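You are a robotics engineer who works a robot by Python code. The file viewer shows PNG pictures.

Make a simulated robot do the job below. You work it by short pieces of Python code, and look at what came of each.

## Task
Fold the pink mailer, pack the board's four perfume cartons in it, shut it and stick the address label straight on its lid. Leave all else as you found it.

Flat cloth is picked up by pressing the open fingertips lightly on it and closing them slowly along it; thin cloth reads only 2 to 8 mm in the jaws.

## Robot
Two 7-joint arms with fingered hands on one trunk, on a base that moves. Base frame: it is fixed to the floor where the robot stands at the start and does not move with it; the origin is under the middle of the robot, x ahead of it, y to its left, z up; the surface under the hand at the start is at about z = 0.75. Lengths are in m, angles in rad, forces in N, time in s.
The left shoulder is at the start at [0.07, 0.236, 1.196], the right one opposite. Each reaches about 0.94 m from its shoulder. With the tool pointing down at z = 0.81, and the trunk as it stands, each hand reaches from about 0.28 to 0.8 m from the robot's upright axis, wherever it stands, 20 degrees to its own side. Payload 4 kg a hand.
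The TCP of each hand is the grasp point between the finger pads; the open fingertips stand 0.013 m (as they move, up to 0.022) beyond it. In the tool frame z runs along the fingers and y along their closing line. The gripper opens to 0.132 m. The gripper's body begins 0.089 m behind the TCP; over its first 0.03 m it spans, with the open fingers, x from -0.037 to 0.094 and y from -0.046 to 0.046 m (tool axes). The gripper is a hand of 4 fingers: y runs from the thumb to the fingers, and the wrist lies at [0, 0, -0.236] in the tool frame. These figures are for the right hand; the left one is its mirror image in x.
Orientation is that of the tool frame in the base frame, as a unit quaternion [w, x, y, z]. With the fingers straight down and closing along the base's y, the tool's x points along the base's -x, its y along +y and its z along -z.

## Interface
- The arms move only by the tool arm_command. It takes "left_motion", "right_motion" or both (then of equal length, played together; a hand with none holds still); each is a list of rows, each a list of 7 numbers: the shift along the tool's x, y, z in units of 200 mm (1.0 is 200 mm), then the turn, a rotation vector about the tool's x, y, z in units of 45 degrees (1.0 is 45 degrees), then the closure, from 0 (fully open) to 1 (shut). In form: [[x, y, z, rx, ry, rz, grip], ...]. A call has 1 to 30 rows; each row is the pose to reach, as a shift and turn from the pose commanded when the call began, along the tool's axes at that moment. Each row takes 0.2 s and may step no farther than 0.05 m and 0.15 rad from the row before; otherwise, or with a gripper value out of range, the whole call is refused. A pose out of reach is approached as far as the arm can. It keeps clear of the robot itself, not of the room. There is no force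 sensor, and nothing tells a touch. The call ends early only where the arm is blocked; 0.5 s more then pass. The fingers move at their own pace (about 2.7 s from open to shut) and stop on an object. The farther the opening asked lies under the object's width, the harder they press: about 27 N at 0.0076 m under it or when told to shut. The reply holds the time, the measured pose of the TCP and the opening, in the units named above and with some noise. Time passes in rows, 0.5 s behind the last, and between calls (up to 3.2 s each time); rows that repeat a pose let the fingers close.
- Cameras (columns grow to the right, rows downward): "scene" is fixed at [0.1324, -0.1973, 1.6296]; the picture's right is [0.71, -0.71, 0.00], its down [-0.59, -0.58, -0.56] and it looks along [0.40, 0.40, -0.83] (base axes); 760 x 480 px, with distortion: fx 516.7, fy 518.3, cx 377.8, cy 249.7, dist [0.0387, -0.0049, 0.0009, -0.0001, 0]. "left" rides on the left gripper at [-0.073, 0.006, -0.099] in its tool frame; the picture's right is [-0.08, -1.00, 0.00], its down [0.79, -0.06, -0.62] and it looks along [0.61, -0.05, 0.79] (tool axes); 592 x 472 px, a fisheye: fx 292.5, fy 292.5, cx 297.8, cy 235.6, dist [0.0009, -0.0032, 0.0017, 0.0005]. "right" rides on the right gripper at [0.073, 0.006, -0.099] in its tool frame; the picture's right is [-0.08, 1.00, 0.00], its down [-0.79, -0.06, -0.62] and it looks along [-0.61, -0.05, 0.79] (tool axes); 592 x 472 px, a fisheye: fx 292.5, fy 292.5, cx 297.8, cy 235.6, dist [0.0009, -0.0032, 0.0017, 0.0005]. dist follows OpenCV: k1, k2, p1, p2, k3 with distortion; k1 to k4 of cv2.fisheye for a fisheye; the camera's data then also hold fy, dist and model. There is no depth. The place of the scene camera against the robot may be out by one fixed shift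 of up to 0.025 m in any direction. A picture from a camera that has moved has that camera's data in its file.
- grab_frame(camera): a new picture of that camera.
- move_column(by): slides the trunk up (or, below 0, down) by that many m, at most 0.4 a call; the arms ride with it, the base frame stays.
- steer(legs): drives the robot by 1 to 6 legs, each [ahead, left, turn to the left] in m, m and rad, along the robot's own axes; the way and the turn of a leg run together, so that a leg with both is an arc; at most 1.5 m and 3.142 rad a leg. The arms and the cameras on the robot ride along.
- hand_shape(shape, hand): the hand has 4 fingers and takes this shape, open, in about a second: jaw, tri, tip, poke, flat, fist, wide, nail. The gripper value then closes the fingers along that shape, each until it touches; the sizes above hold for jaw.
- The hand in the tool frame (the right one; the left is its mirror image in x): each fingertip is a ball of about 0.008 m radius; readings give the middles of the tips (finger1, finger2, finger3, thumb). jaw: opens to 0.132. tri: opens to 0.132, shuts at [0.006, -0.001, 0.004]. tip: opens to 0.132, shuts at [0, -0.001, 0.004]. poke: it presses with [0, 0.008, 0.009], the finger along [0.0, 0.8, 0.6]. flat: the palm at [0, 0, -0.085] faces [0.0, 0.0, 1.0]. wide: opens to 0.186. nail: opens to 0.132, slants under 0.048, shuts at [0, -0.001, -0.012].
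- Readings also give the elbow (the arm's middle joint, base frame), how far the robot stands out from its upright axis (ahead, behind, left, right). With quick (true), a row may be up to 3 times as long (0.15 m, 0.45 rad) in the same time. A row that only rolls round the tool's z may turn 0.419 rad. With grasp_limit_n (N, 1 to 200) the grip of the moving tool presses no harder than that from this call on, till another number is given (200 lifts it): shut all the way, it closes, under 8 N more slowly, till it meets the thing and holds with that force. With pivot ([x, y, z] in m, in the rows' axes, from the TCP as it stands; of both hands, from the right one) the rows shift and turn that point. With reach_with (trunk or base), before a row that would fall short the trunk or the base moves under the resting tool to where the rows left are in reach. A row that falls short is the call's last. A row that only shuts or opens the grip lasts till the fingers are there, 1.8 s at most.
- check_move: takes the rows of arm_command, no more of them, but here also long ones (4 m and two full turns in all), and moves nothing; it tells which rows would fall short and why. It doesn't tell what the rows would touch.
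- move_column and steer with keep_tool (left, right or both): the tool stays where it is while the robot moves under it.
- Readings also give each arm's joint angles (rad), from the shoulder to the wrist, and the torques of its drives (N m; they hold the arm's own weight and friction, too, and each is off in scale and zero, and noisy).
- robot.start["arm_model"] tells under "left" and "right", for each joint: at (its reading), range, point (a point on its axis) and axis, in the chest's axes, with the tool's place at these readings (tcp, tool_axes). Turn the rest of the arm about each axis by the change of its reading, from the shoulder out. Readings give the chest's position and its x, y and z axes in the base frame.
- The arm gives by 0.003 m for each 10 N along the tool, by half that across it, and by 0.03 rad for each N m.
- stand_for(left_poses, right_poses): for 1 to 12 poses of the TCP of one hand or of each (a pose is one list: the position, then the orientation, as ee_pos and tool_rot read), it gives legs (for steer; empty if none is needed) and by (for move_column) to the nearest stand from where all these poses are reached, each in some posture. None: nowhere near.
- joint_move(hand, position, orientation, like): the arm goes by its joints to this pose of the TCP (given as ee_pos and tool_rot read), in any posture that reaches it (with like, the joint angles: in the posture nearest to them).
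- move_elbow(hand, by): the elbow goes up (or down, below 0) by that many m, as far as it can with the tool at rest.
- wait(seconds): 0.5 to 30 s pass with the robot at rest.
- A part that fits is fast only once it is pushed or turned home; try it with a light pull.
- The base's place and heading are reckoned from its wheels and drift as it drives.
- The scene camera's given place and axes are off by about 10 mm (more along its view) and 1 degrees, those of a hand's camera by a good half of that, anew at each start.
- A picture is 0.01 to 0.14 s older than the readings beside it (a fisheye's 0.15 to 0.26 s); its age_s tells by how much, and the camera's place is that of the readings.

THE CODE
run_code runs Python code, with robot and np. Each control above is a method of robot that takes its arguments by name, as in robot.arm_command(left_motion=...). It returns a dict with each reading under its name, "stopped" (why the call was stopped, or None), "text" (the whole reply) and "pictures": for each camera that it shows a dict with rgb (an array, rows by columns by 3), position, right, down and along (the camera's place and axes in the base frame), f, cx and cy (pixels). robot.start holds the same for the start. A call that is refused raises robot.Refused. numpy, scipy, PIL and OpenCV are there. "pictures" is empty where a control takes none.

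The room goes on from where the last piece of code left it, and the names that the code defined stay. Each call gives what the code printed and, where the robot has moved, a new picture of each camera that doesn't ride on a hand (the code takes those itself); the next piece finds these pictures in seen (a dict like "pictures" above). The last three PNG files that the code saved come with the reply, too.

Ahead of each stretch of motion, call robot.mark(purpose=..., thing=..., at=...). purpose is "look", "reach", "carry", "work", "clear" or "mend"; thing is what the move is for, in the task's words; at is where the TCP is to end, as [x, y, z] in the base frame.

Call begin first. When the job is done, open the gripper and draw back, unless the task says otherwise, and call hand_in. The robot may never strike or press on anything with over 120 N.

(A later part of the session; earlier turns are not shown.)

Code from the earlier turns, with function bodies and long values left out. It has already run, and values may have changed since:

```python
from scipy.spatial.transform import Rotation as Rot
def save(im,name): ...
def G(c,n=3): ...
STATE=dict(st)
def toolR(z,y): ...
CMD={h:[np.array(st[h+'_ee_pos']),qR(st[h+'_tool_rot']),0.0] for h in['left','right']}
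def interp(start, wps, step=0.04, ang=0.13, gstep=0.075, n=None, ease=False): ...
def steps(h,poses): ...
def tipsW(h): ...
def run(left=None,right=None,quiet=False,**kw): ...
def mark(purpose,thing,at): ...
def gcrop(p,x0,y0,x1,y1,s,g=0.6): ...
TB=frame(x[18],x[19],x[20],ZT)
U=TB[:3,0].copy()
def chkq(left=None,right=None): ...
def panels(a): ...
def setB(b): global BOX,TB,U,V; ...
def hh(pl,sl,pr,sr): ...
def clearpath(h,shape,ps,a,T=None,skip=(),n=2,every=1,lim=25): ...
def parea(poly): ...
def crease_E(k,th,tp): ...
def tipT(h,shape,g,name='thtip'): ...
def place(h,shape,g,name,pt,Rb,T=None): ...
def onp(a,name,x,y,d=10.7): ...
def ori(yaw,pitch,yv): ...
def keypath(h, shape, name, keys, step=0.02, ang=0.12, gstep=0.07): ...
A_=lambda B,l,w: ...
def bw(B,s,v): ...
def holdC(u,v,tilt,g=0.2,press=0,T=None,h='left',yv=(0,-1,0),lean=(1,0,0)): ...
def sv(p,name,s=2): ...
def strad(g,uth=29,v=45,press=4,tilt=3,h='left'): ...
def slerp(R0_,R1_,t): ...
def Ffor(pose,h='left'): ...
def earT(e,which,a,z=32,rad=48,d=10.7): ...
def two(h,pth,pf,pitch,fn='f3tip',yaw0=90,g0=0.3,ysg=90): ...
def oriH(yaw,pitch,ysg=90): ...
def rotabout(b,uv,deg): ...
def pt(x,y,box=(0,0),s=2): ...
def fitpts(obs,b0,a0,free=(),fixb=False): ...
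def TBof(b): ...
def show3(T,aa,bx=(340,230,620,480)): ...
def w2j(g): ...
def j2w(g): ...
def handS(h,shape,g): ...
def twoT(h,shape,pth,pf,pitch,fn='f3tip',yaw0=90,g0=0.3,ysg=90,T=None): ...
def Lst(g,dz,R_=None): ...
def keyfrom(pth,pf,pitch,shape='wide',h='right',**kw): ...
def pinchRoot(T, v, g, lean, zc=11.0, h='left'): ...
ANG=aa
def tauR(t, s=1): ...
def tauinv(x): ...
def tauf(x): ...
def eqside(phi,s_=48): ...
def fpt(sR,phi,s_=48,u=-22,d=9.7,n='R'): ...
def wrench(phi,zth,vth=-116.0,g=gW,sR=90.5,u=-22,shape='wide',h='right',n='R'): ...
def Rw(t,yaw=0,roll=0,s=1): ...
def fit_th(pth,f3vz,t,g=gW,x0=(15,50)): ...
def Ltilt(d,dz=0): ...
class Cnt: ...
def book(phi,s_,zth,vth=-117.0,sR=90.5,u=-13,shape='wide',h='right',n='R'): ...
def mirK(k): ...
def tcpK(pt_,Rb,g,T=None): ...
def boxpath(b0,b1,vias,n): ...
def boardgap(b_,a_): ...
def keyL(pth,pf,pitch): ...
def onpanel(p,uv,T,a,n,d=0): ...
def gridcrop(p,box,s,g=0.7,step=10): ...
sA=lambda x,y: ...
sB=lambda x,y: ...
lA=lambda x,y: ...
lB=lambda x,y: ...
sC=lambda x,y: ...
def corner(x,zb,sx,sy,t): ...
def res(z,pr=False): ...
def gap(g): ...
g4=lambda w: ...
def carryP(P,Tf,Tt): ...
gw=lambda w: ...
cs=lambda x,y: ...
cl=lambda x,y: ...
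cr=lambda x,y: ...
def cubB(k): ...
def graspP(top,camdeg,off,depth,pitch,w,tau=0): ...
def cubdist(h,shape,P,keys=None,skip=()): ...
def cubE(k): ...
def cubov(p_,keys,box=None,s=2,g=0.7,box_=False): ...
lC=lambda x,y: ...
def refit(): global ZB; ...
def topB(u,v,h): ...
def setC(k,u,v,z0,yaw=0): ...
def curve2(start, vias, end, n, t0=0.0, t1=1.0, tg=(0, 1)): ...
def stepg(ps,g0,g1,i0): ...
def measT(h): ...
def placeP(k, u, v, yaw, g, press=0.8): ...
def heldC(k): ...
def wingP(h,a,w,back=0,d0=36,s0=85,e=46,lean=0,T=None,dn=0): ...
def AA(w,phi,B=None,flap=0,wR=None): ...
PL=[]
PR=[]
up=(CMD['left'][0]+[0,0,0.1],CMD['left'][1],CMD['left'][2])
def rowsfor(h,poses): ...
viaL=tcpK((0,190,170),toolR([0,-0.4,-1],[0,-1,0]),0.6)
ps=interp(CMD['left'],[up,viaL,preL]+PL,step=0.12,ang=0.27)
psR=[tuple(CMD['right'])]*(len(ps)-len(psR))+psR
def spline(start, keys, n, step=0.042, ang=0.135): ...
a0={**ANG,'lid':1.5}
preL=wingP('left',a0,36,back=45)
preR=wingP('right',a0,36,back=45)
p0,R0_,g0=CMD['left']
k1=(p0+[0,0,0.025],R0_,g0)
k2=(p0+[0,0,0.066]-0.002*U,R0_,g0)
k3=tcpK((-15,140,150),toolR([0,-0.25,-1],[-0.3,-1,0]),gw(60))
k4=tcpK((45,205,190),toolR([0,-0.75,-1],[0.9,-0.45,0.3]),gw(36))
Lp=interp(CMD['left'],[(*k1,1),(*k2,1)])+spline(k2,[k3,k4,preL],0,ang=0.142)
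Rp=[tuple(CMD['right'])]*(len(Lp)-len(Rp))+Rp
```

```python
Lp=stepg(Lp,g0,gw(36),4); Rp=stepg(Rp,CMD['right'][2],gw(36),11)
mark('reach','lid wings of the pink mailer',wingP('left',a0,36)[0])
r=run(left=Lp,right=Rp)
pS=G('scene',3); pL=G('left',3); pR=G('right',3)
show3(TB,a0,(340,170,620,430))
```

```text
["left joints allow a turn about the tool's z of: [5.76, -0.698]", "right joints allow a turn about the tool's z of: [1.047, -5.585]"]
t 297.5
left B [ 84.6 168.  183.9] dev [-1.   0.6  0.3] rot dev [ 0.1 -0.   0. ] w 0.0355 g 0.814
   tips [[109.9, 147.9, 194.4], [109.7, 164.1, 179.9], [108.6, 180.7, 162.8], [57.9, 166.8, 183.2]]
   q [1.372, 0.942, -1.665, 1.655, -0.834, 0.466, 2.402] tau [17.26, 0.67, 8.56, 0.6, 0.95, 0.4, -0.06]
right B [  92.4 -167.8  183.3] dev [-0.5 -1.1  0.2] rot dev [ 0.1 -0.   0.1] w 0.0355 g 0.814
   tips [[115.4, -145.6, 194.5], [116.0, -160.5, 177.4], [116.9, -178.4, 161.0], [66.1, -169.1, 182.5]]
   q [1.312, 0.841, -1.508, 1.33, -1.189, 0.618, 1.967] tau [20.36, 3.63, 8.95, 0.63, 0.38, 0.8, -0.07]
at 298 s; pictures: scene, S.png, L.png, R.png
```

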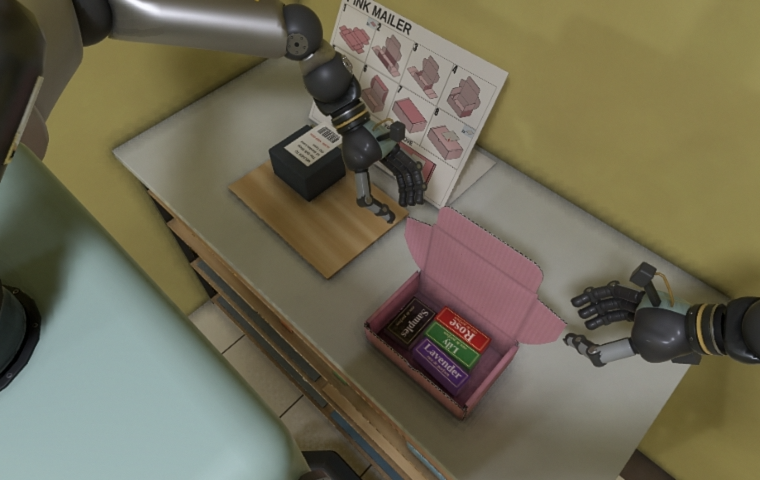

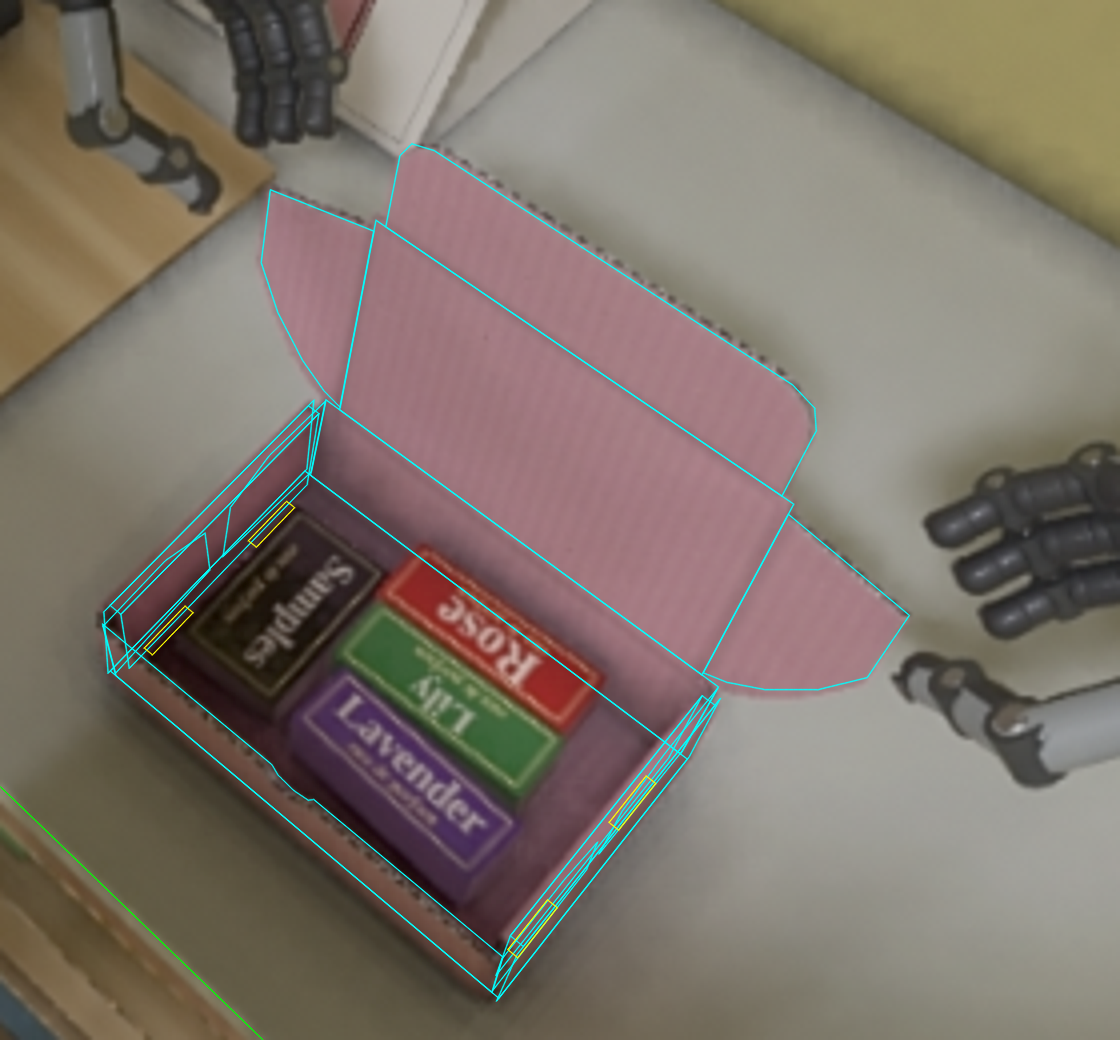

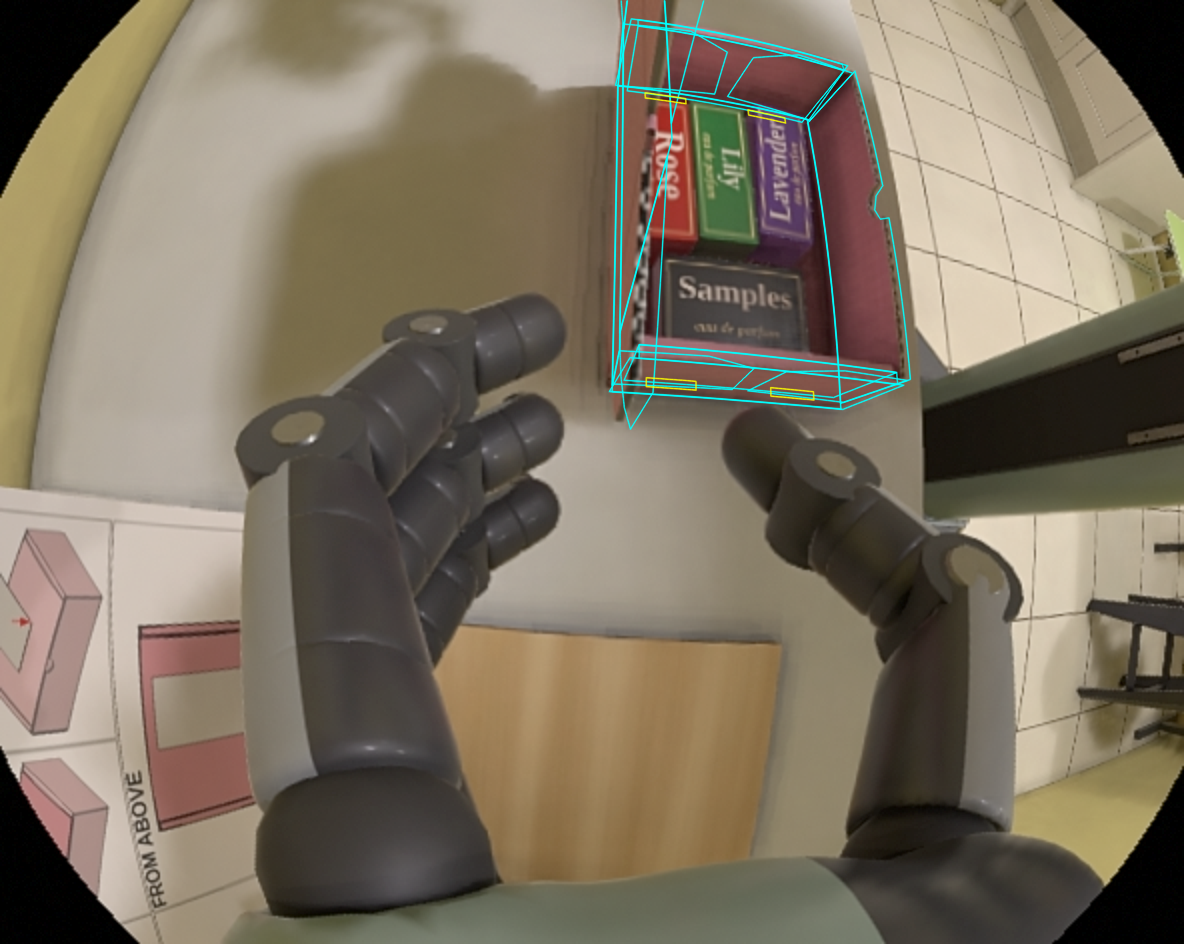

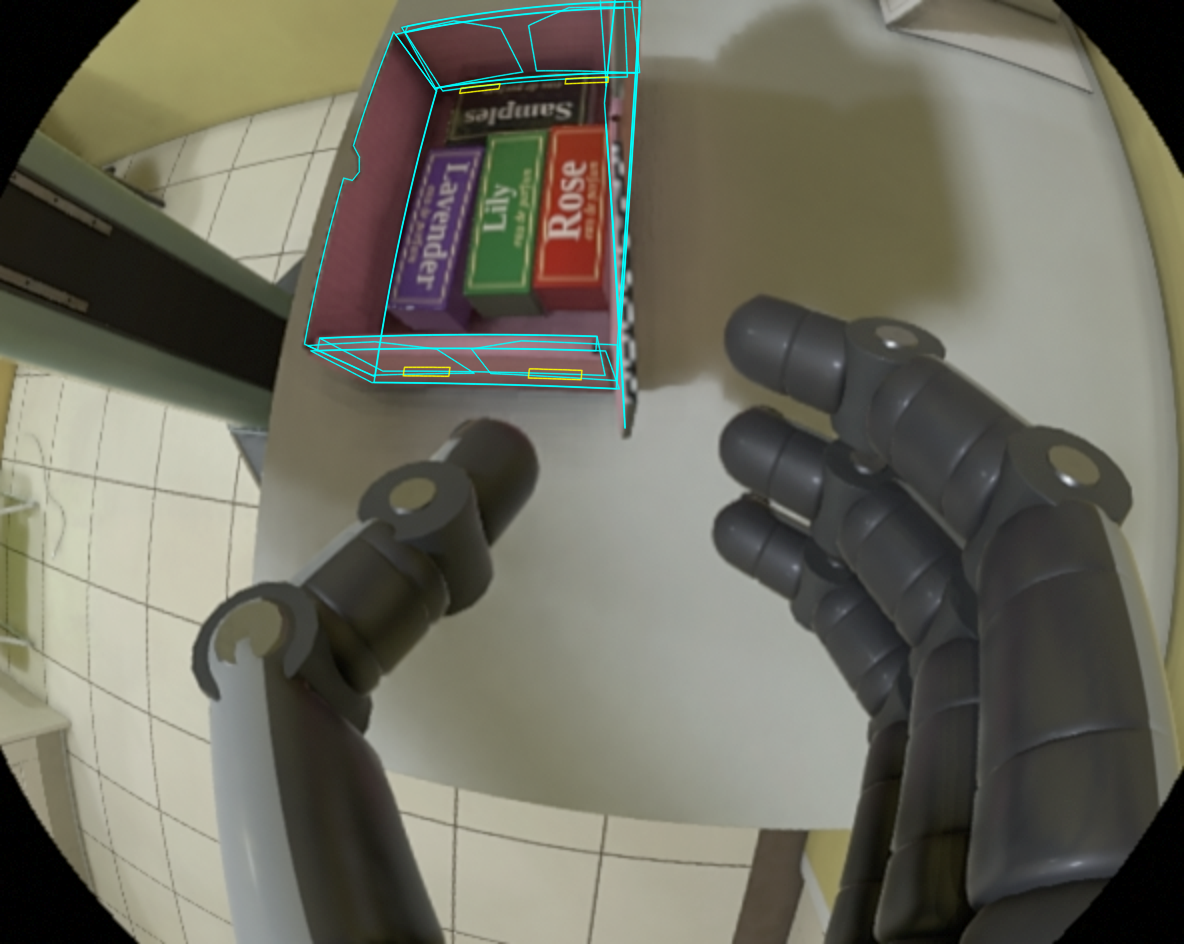

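```python
a0={**ANG,'lid':0.6}
Lp=[wingP('left',a0,36,back=b_) for b_ in (28,12,3,0)]; Rp=[wingP('right',a0,36,back=b_) for b_ in (28,12,3,0)]
Lp.append((Lp[-1][0],Lp[-1][1],1.0)); Rp.append((Rp[-1][0],Rp[-1][1],1.0))
r=run(left=Lp,right=Rp,grasp_limit_n=14)
for h in('left','right'): print(np.round(np.array(STATE[h+'_fingertips'])*1000,1).tolist())
pS=G('scene',2); pL=G('left',2); pR=G('right',2)
show3(TB,a0,(340,170,620,430))
```

```text
["left joints allow a turn about the tool's z of: [5.76, -0.698]", "right joints allow a turn about the tool's z of: [1.047, -5.585]"]
t 300.7
left B [ 83.9 136.6 152.2] dev [-0.2  0.5  1. ] rot dev [ 0.1 -0.2  0.1] w 0.0 g 1.0
   tips [[91.4, 116.8, 164.4], [89.6, 133.2, 147.8], [87.8, 148.8, 132.3], [72.6, 134.4, 150.8]]
   q [1.328, 0.862, -1.698, 1.618, -0.766, 0.428, 2.426] tau [17.0, 0.7, 8.12, 1.3, 0.93, 0.47, -0.03]
right B [  88.5 -136.8  150.2] dev [ 0.2 -1.1 -0.6] rot dev [ 0.1 -0.2  0.1] w 0.002 g 1.0
   tips [[92.9, -116.7, 163.2], [92.8, -133.6, 146.1], [93.3, -149.4, 130.1], [76.9, -136.3, 149.0]]
   q [1.243, 0.787, -1.497, 1.326, -1.129, 0.569, 2.002] tau [21.49, 3.23, 10.13, 1.31, 0.62, 0.56, 0.05]
[[-23.0, 6.8, 4.4], [0.3, 6.1, 5.1], [22.4, 5.3, 5.5], [-0.1, -11.1, 3.3]]
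[[23.3, 5.8, 4.1], [-0.7, 5.0, 4.5], [-23.2, 4.9, 4.9], [-0.1, -11.3, 2.9]]
at 301 s; pictures: scene, S.png, L.png, R.png
```

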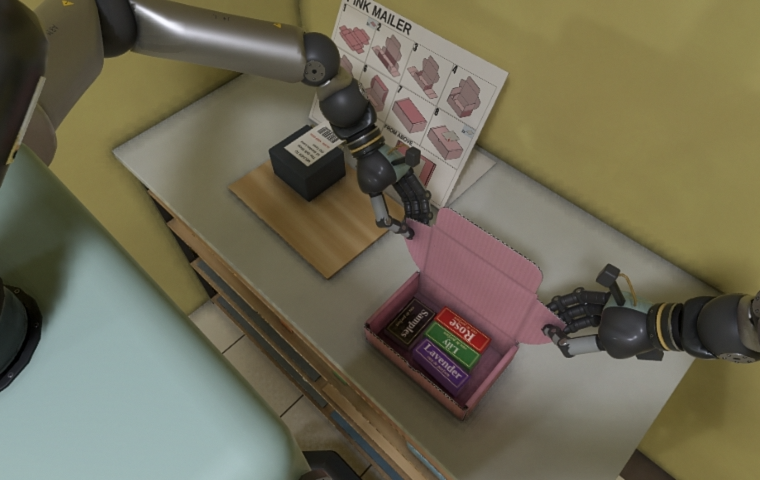

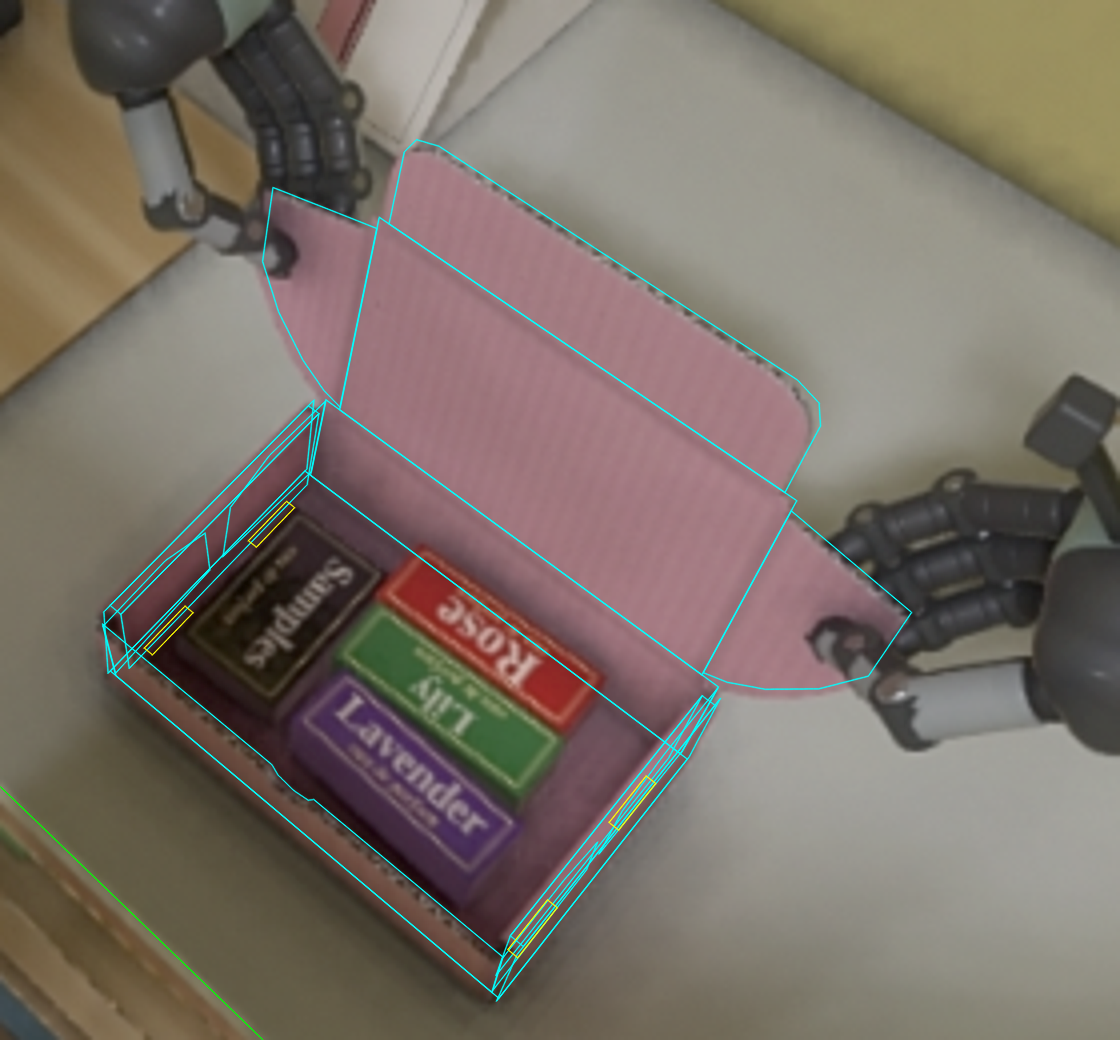

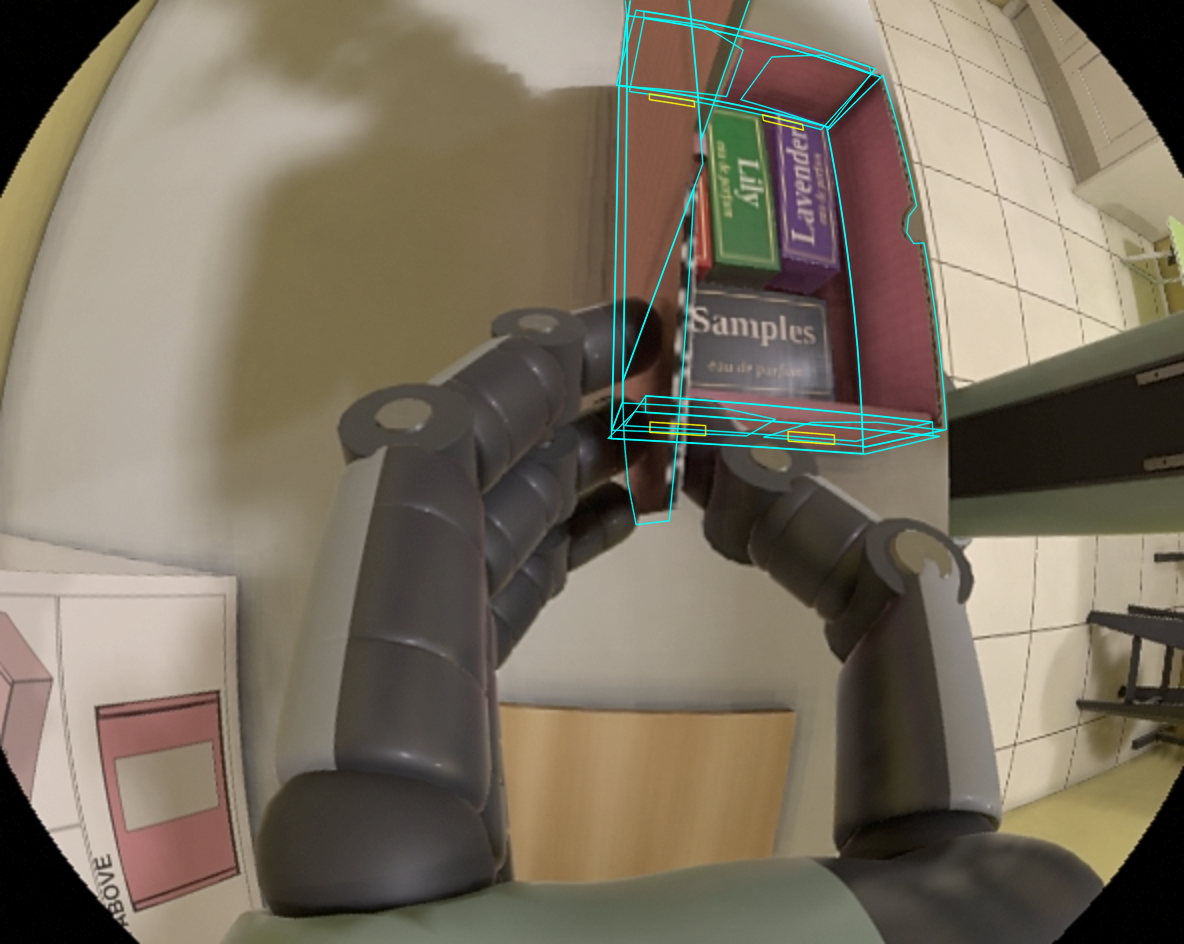

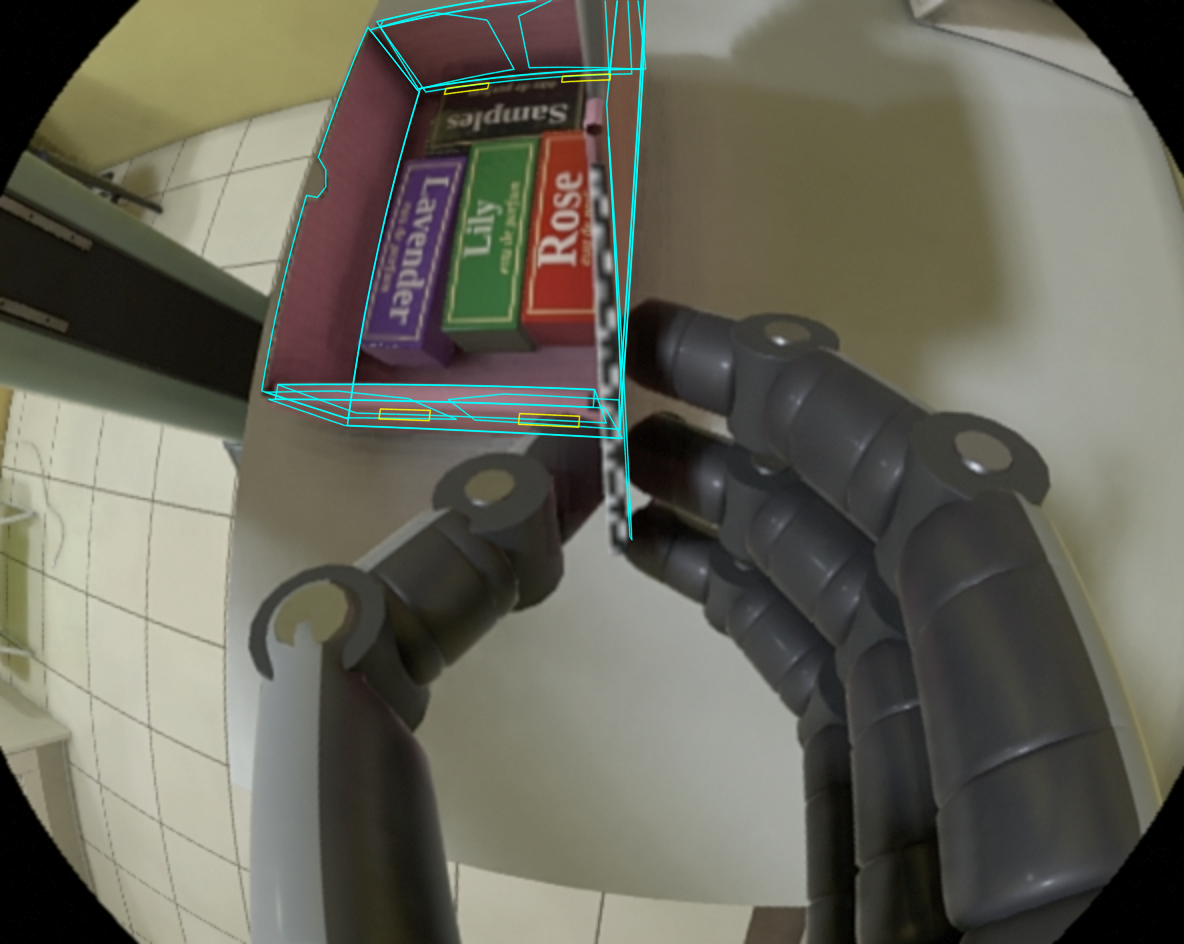

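```python
def wingpath(keys,ang=0.115):
    # keys: (wL,wR,phi,lean,dn)
    from scipy.interpolate import PchipInterpolator
    K=np.array(keys,float); t=np.r_[0,np.cumsum(np.hypot(np.diff(K[:,1]),np.diff(K[:,2])))]; f=PchipInterpolator(t,K); n=int(np.ceil(np.radians(t[-1])/ang)); Lp=[];Rp=[];As=[]
    for x in np.arange(1,n+1)/n:
        x=0.75*x+0.25*(3*x*x-2*x**3); wl,wr,phi,ln,dn=f(x*t[-1]); a_=AA(wl,phi,wR=wr); As.append(a_)
        Lp.append(wingP('left',a_,None,lean=ln,dn=dn)); Rp.append(wingP('right',a_,None,lean=ln,dn=dn))
    return Lp,Rp,As
Lp,Rp,As=wingpath([(-1,-7,94.9,0,0),(30,28,92.5,0,-1),(60,60,88,4,-1.7),(85,85,81,9,-1.7),(96,96,72,12,-1.7)])
print(len(Lp),steps('left',Lp),steps('right',Rp),hh(Lp,'wide',Rp,'wide')); c_=chkq(Lp,Rp); print(c_); assert c_.startswith('every')
mark('work','lid wings of the pink mailer',Lp[-1][0])
r=run(left=Lp,right=Rp)
for h in('left','right'): print(np.round(np.array(STATE[h+'_fingertips'])*1000,1).tolist(),STATE[h+'_elbow'])
pS=G('scene',2); pL=G('left',2); pR=G('right',2)
show3(TB,As[-1],(340,190,620,450))
```

```text
17 (np.float64(0.007137048629654477), np.float64(0.10792713499660264)) (np.float64(0.0071370486296544865), np.float64(0.1187641025507184)) (98.3, 16, 'thP', 'thP')
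every row is in reach
["left joints allow a turn about the tool's z of: [4.712, -1.396]", "right joints allow a turn about the tool's z of: [1.047, -5.061]"]
t 304.8
left B [  7.2  97.  136. ] dev [-0.1  0.5  0.7] rot dev [-0.1  0.4 -0.1] w 0.0 g 1.0
   tips [[22.8, 101.0, 153.9], [11.8, 101.2, 132.5], [1.0, 102.8, 112.9], [8.9, 86.8, 136.0]]
   q [0.225, 0.534, -1.471, 2.147, 1.374, -0.757, 1.714] tau [4.97, -0.18, 1.13, 5.98, -0.09, 0.21, 0.06]
right B [  5.7 -99.6 137.4] dev [-1.6 -3.   2.1] rot dev [ 0.3  0.2 -0.4] w 0.0024 g 1.0
   tips [[20.7, -106.7, 155.2], [9.7, -103.8, 134.1], [-0.5, -101.8, 114.1], [7.3, -88.0, 137.5]]
   q [0.314, 0.805, -1.529, 2.222, 1.161, -0.759, 2.016] tau [8.01, 3.8, 3.83, 5.76, 0.02, 0.62, -0.09]
[[-23.4, 2.9, 4.9], [0.6, 5.0, 5.1], [22.8, 8.2, 4.4], [0.0, -9.9, 2.9]] [0.1449, 0.3869, 0.9881]
[[23.3, 5.8, 4.1], [-0.7, 5.0, 4.5], [-23.2, 4.9, 4.9], [-0.1, -11.3, 2.9]] [0.1531, -0.4633, 1.0432]
at 305 s; pictures: scene, S.png, L.png, R.png
```

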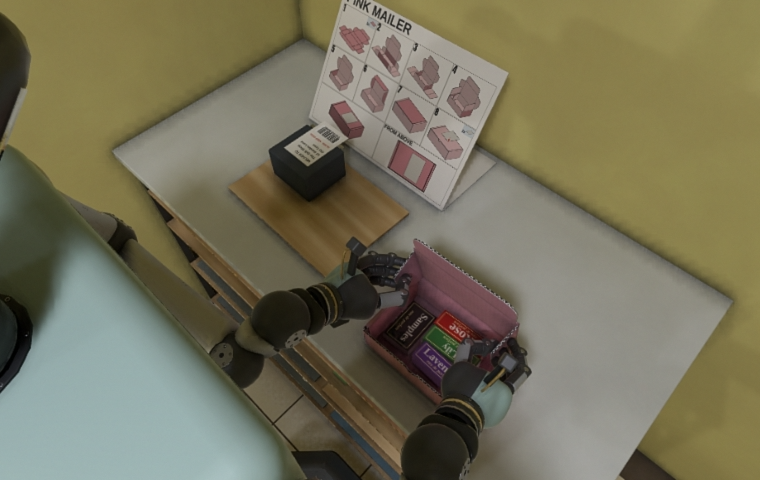

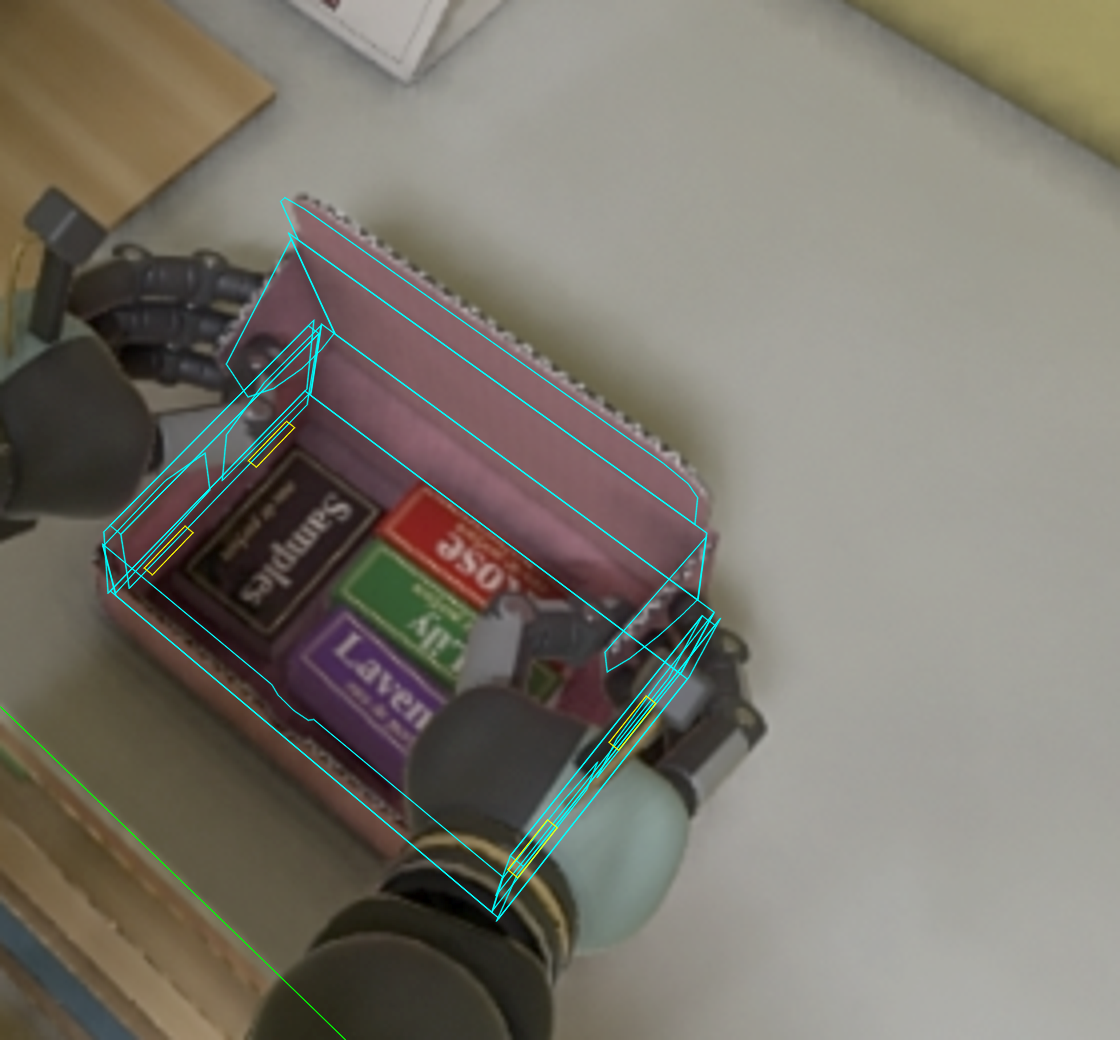

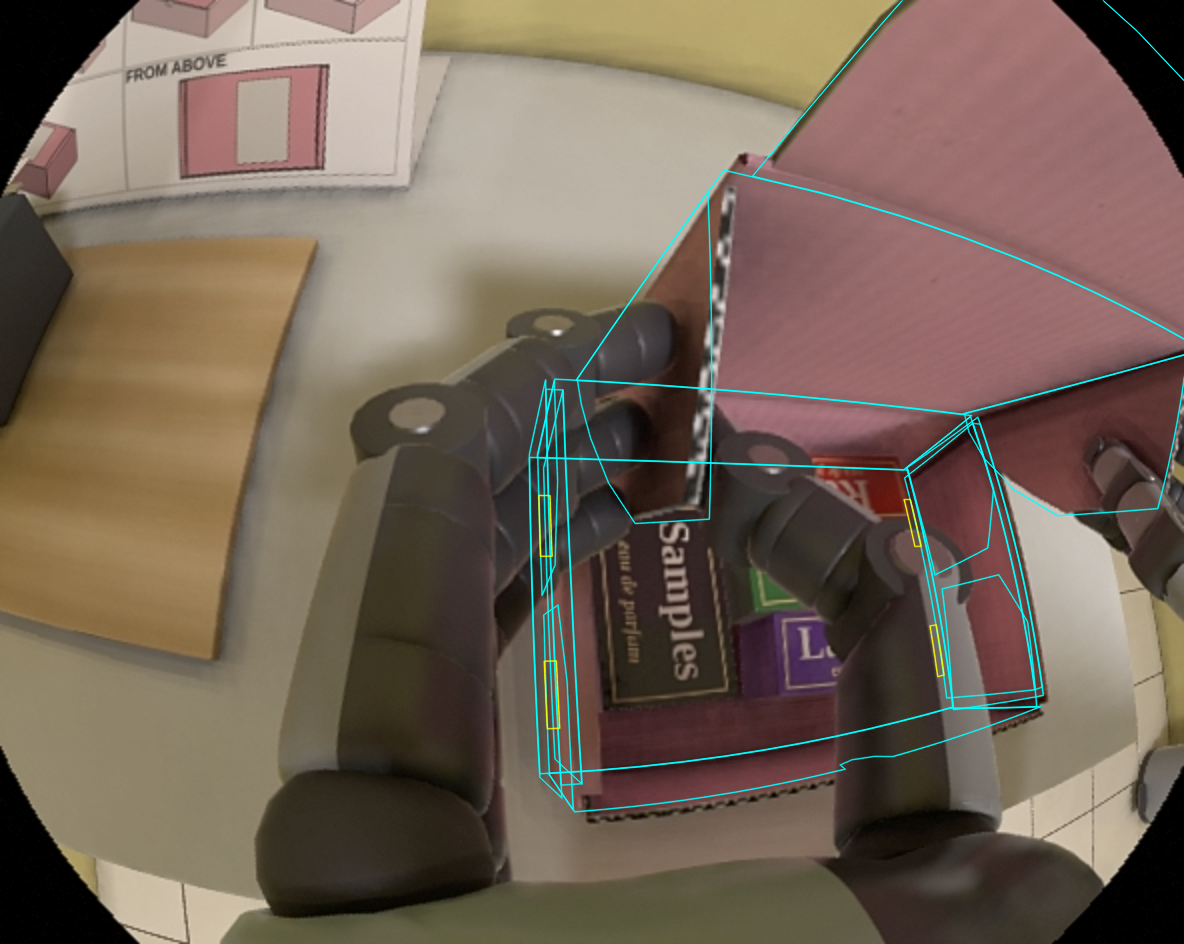

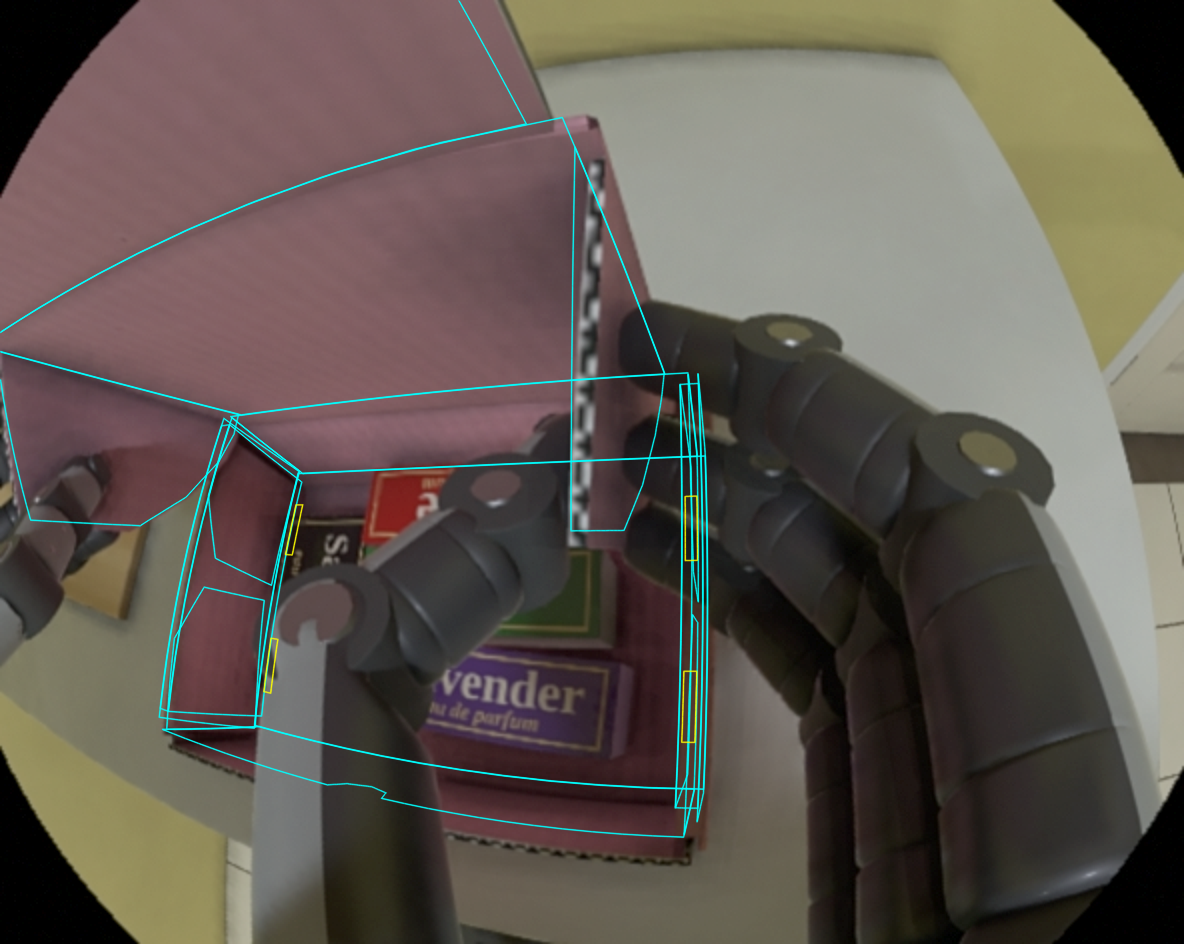

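```python
sv(pL,'/tmp/L.png'); sv(pR,'/tmp/R.png'); save(gcrop(pS,340,210,560,430,6,0.7),'/tmp/S.png')
```

```text
at 305 s; pictures: L.png, R.png, S.png
```

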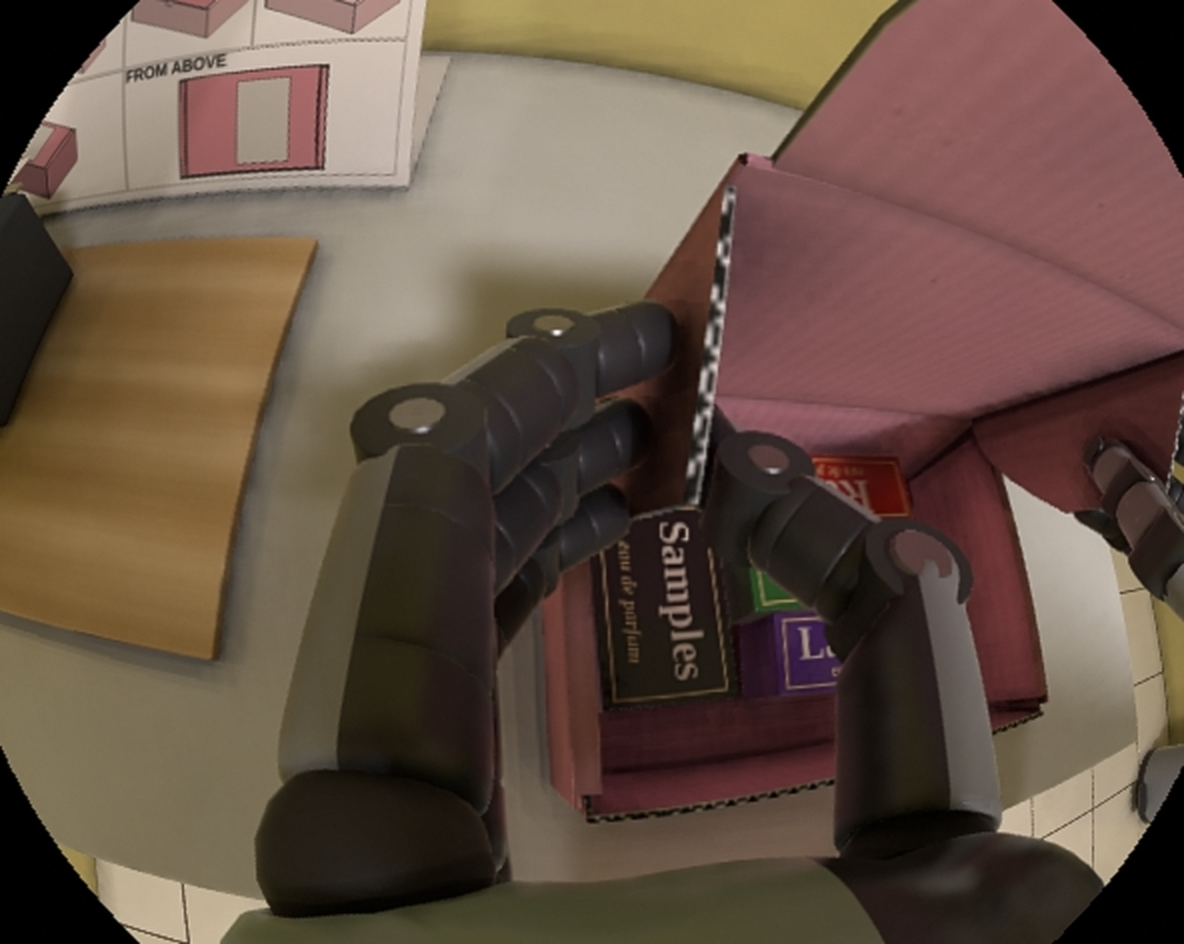

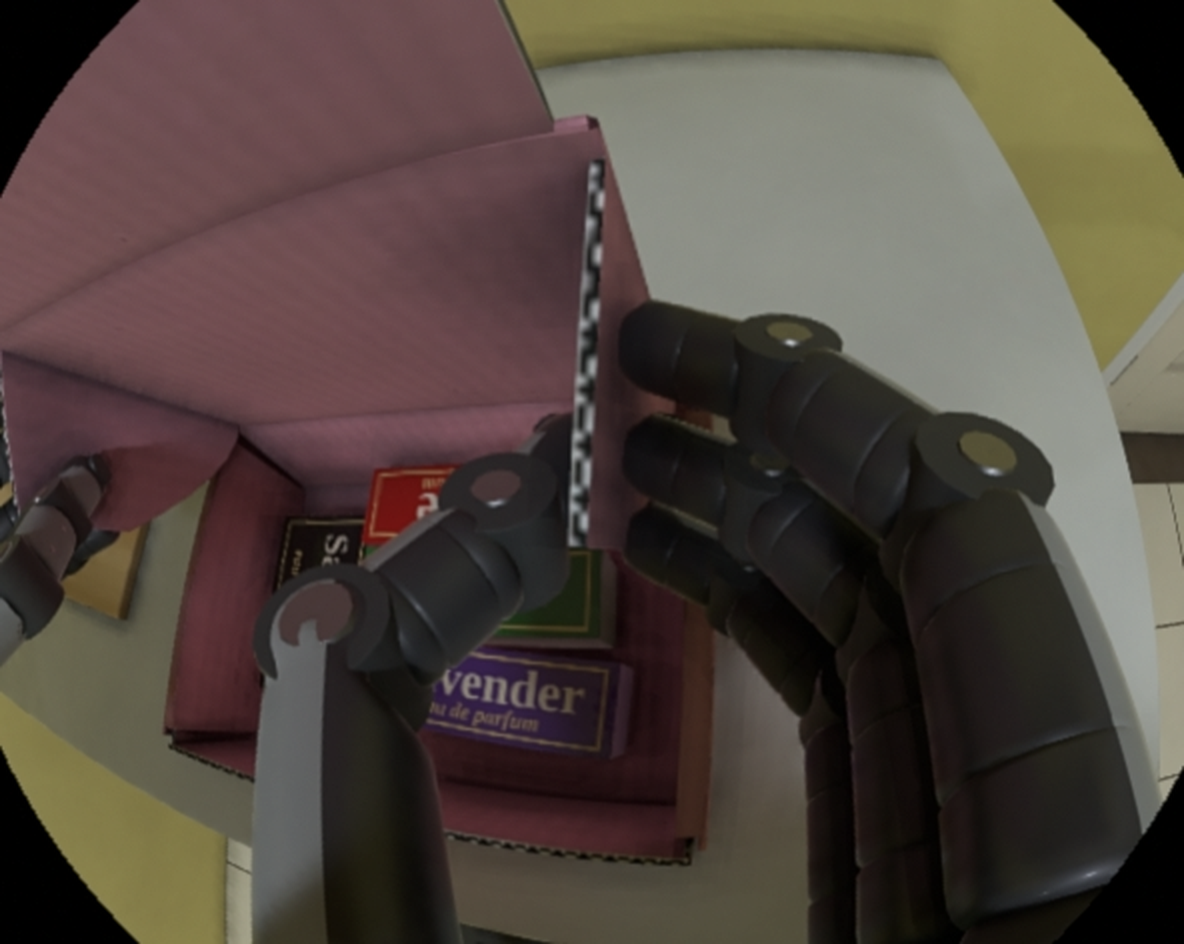

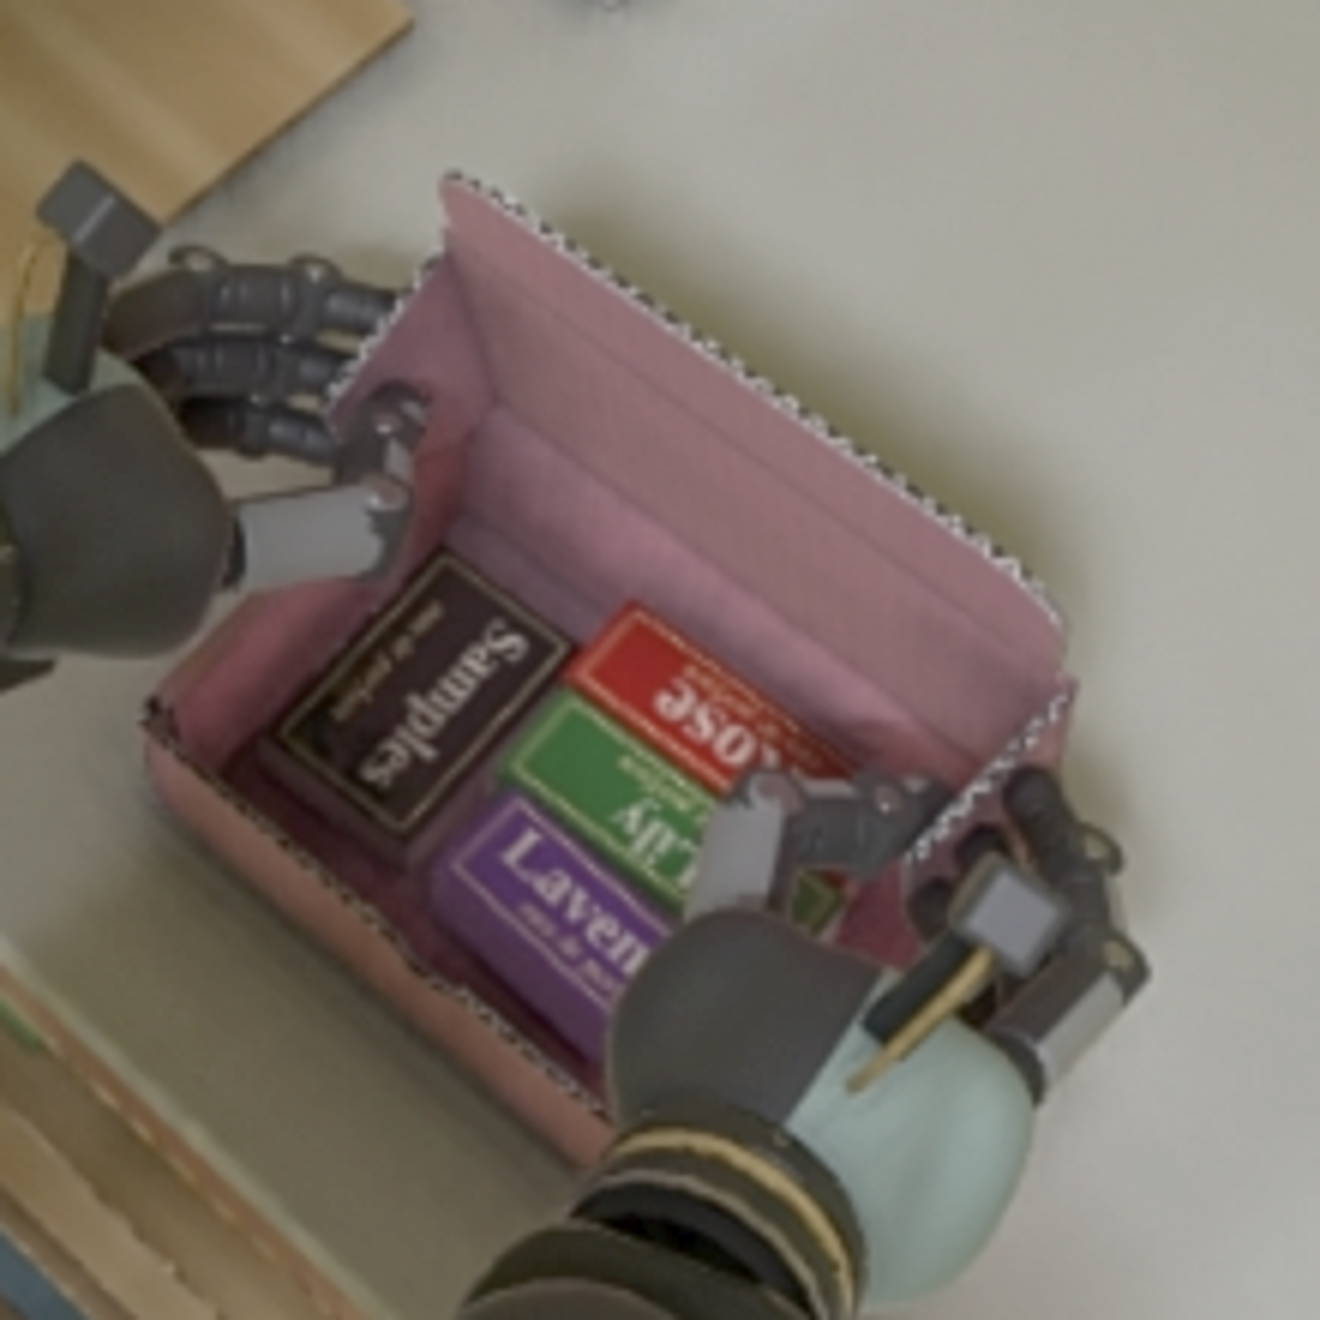

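```python
cs6=lambda x,y:pt(x,y,(340,210),6)
obs=[(pL,cl(745,160),'lid',(135,97)),(pL,cl(694,505),'wL',(53.5,-109.5)),(pL,cl(730,188),'wL',(2,-127.3)),(pL,cl(588,820),'F',(63.5,-105)),(pL,cl(1043,713),'F',(63.5,105)),(pL,cl(972,420),'lid',(2,-95.3,1.7)),(pL,cl(1168,500),'wR',(53.5,109.5)),
(pR,cl(592,122),'lid',(135,-97)),(pR,cl(578,545),'wR',(53.5,109.5)),(pR,cl(597,162),'wR',(2,127.3)),(pR,cl(690,860),'F',(63.5,105)),(pR,cl(170,742),'F',(63.5,-105)),(pR,cl(238,425),'lid',(2,95.3,1.7)),(pR,cl(303,488),'base',(67.3,100.6,1.7)),
(pS,cs6(143,722),'F',(63.5,-105)),(pS,cs6(328,405),'wL',(53.5,-109.5)),(pS,cs6(910,855),'wR',(53.5,109.5)),(pS,cs6(1072,680),'lid',(135,-97)),(pS,cs6(497,403),'lid',(2,95.3,1.7))]
b_,a1=fitpts(obs,BOX,As[-1],('B','lid','wL','wR')); print(b_,{k:a1[k] for k in('B','lid','wL','wR')},'phi',180-a1['B']-a1['lid'])
for sub in (obs[:7],obs[7:14]):
    b2,a2=fitpts(sub,BOX,As[-1],('lid','wL','wR')); print(b2,{k:a2[k] for k in('B','lid','wL','wR')})
T_=TBof(b_)
for h,k in(('left','wL'),('right','wR')):
    Tp=panels(a1)[k][0]; X=(tipsW(h)-T_[:3,3])@T_[:3,:3]*1000; print(h,np.round((X-Tp[:3,3])@Tp[:3,:3],1).tolist())
```

```text
res [0.4 1.9 1.7 2.8 2.2 3.  2.1 3.3 2.8 2.4 1.3 2.6 1.9 3.4 2.1 1.9 0.9 0.5 1.3]
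[ 0.4476 -0.0294  1.918 ] {'B': 86.3, 'lid': 19.2, 'wL': 87.9, 'wR': 97.7} phi 74.5
res [1.  0.  0.3 0.3 1.5 1.9 0.5]
[ 0.4503 -0.0304  1.8346] {'B': np.float64(87.51), 'lid': 17.8, 'wL': 87.3, 'wR': 96.8}
res [1.6 0.5 0.7 1.2 2.8 2.  2.9]
[ 0.4472 -0.0294  2.046 ] {'B': np.float64(87.51), 'lid': 19.0, 'wL': 96.0, 'wR': 97.2}
left [[19.0, -99.0, -6.3], [35.3, -81.2, -5.9], [51.0, -65.2, -6.9], [36.7, -85.4, 8.5]]
right [[19.2, 100.7, -9.3], [35.6, 83.3, -8.7], [50.9, 66.8, -8.7], [39.1, 87.2, 6.8]]
at 305 s; pictures: none, as the robot has not moved
```

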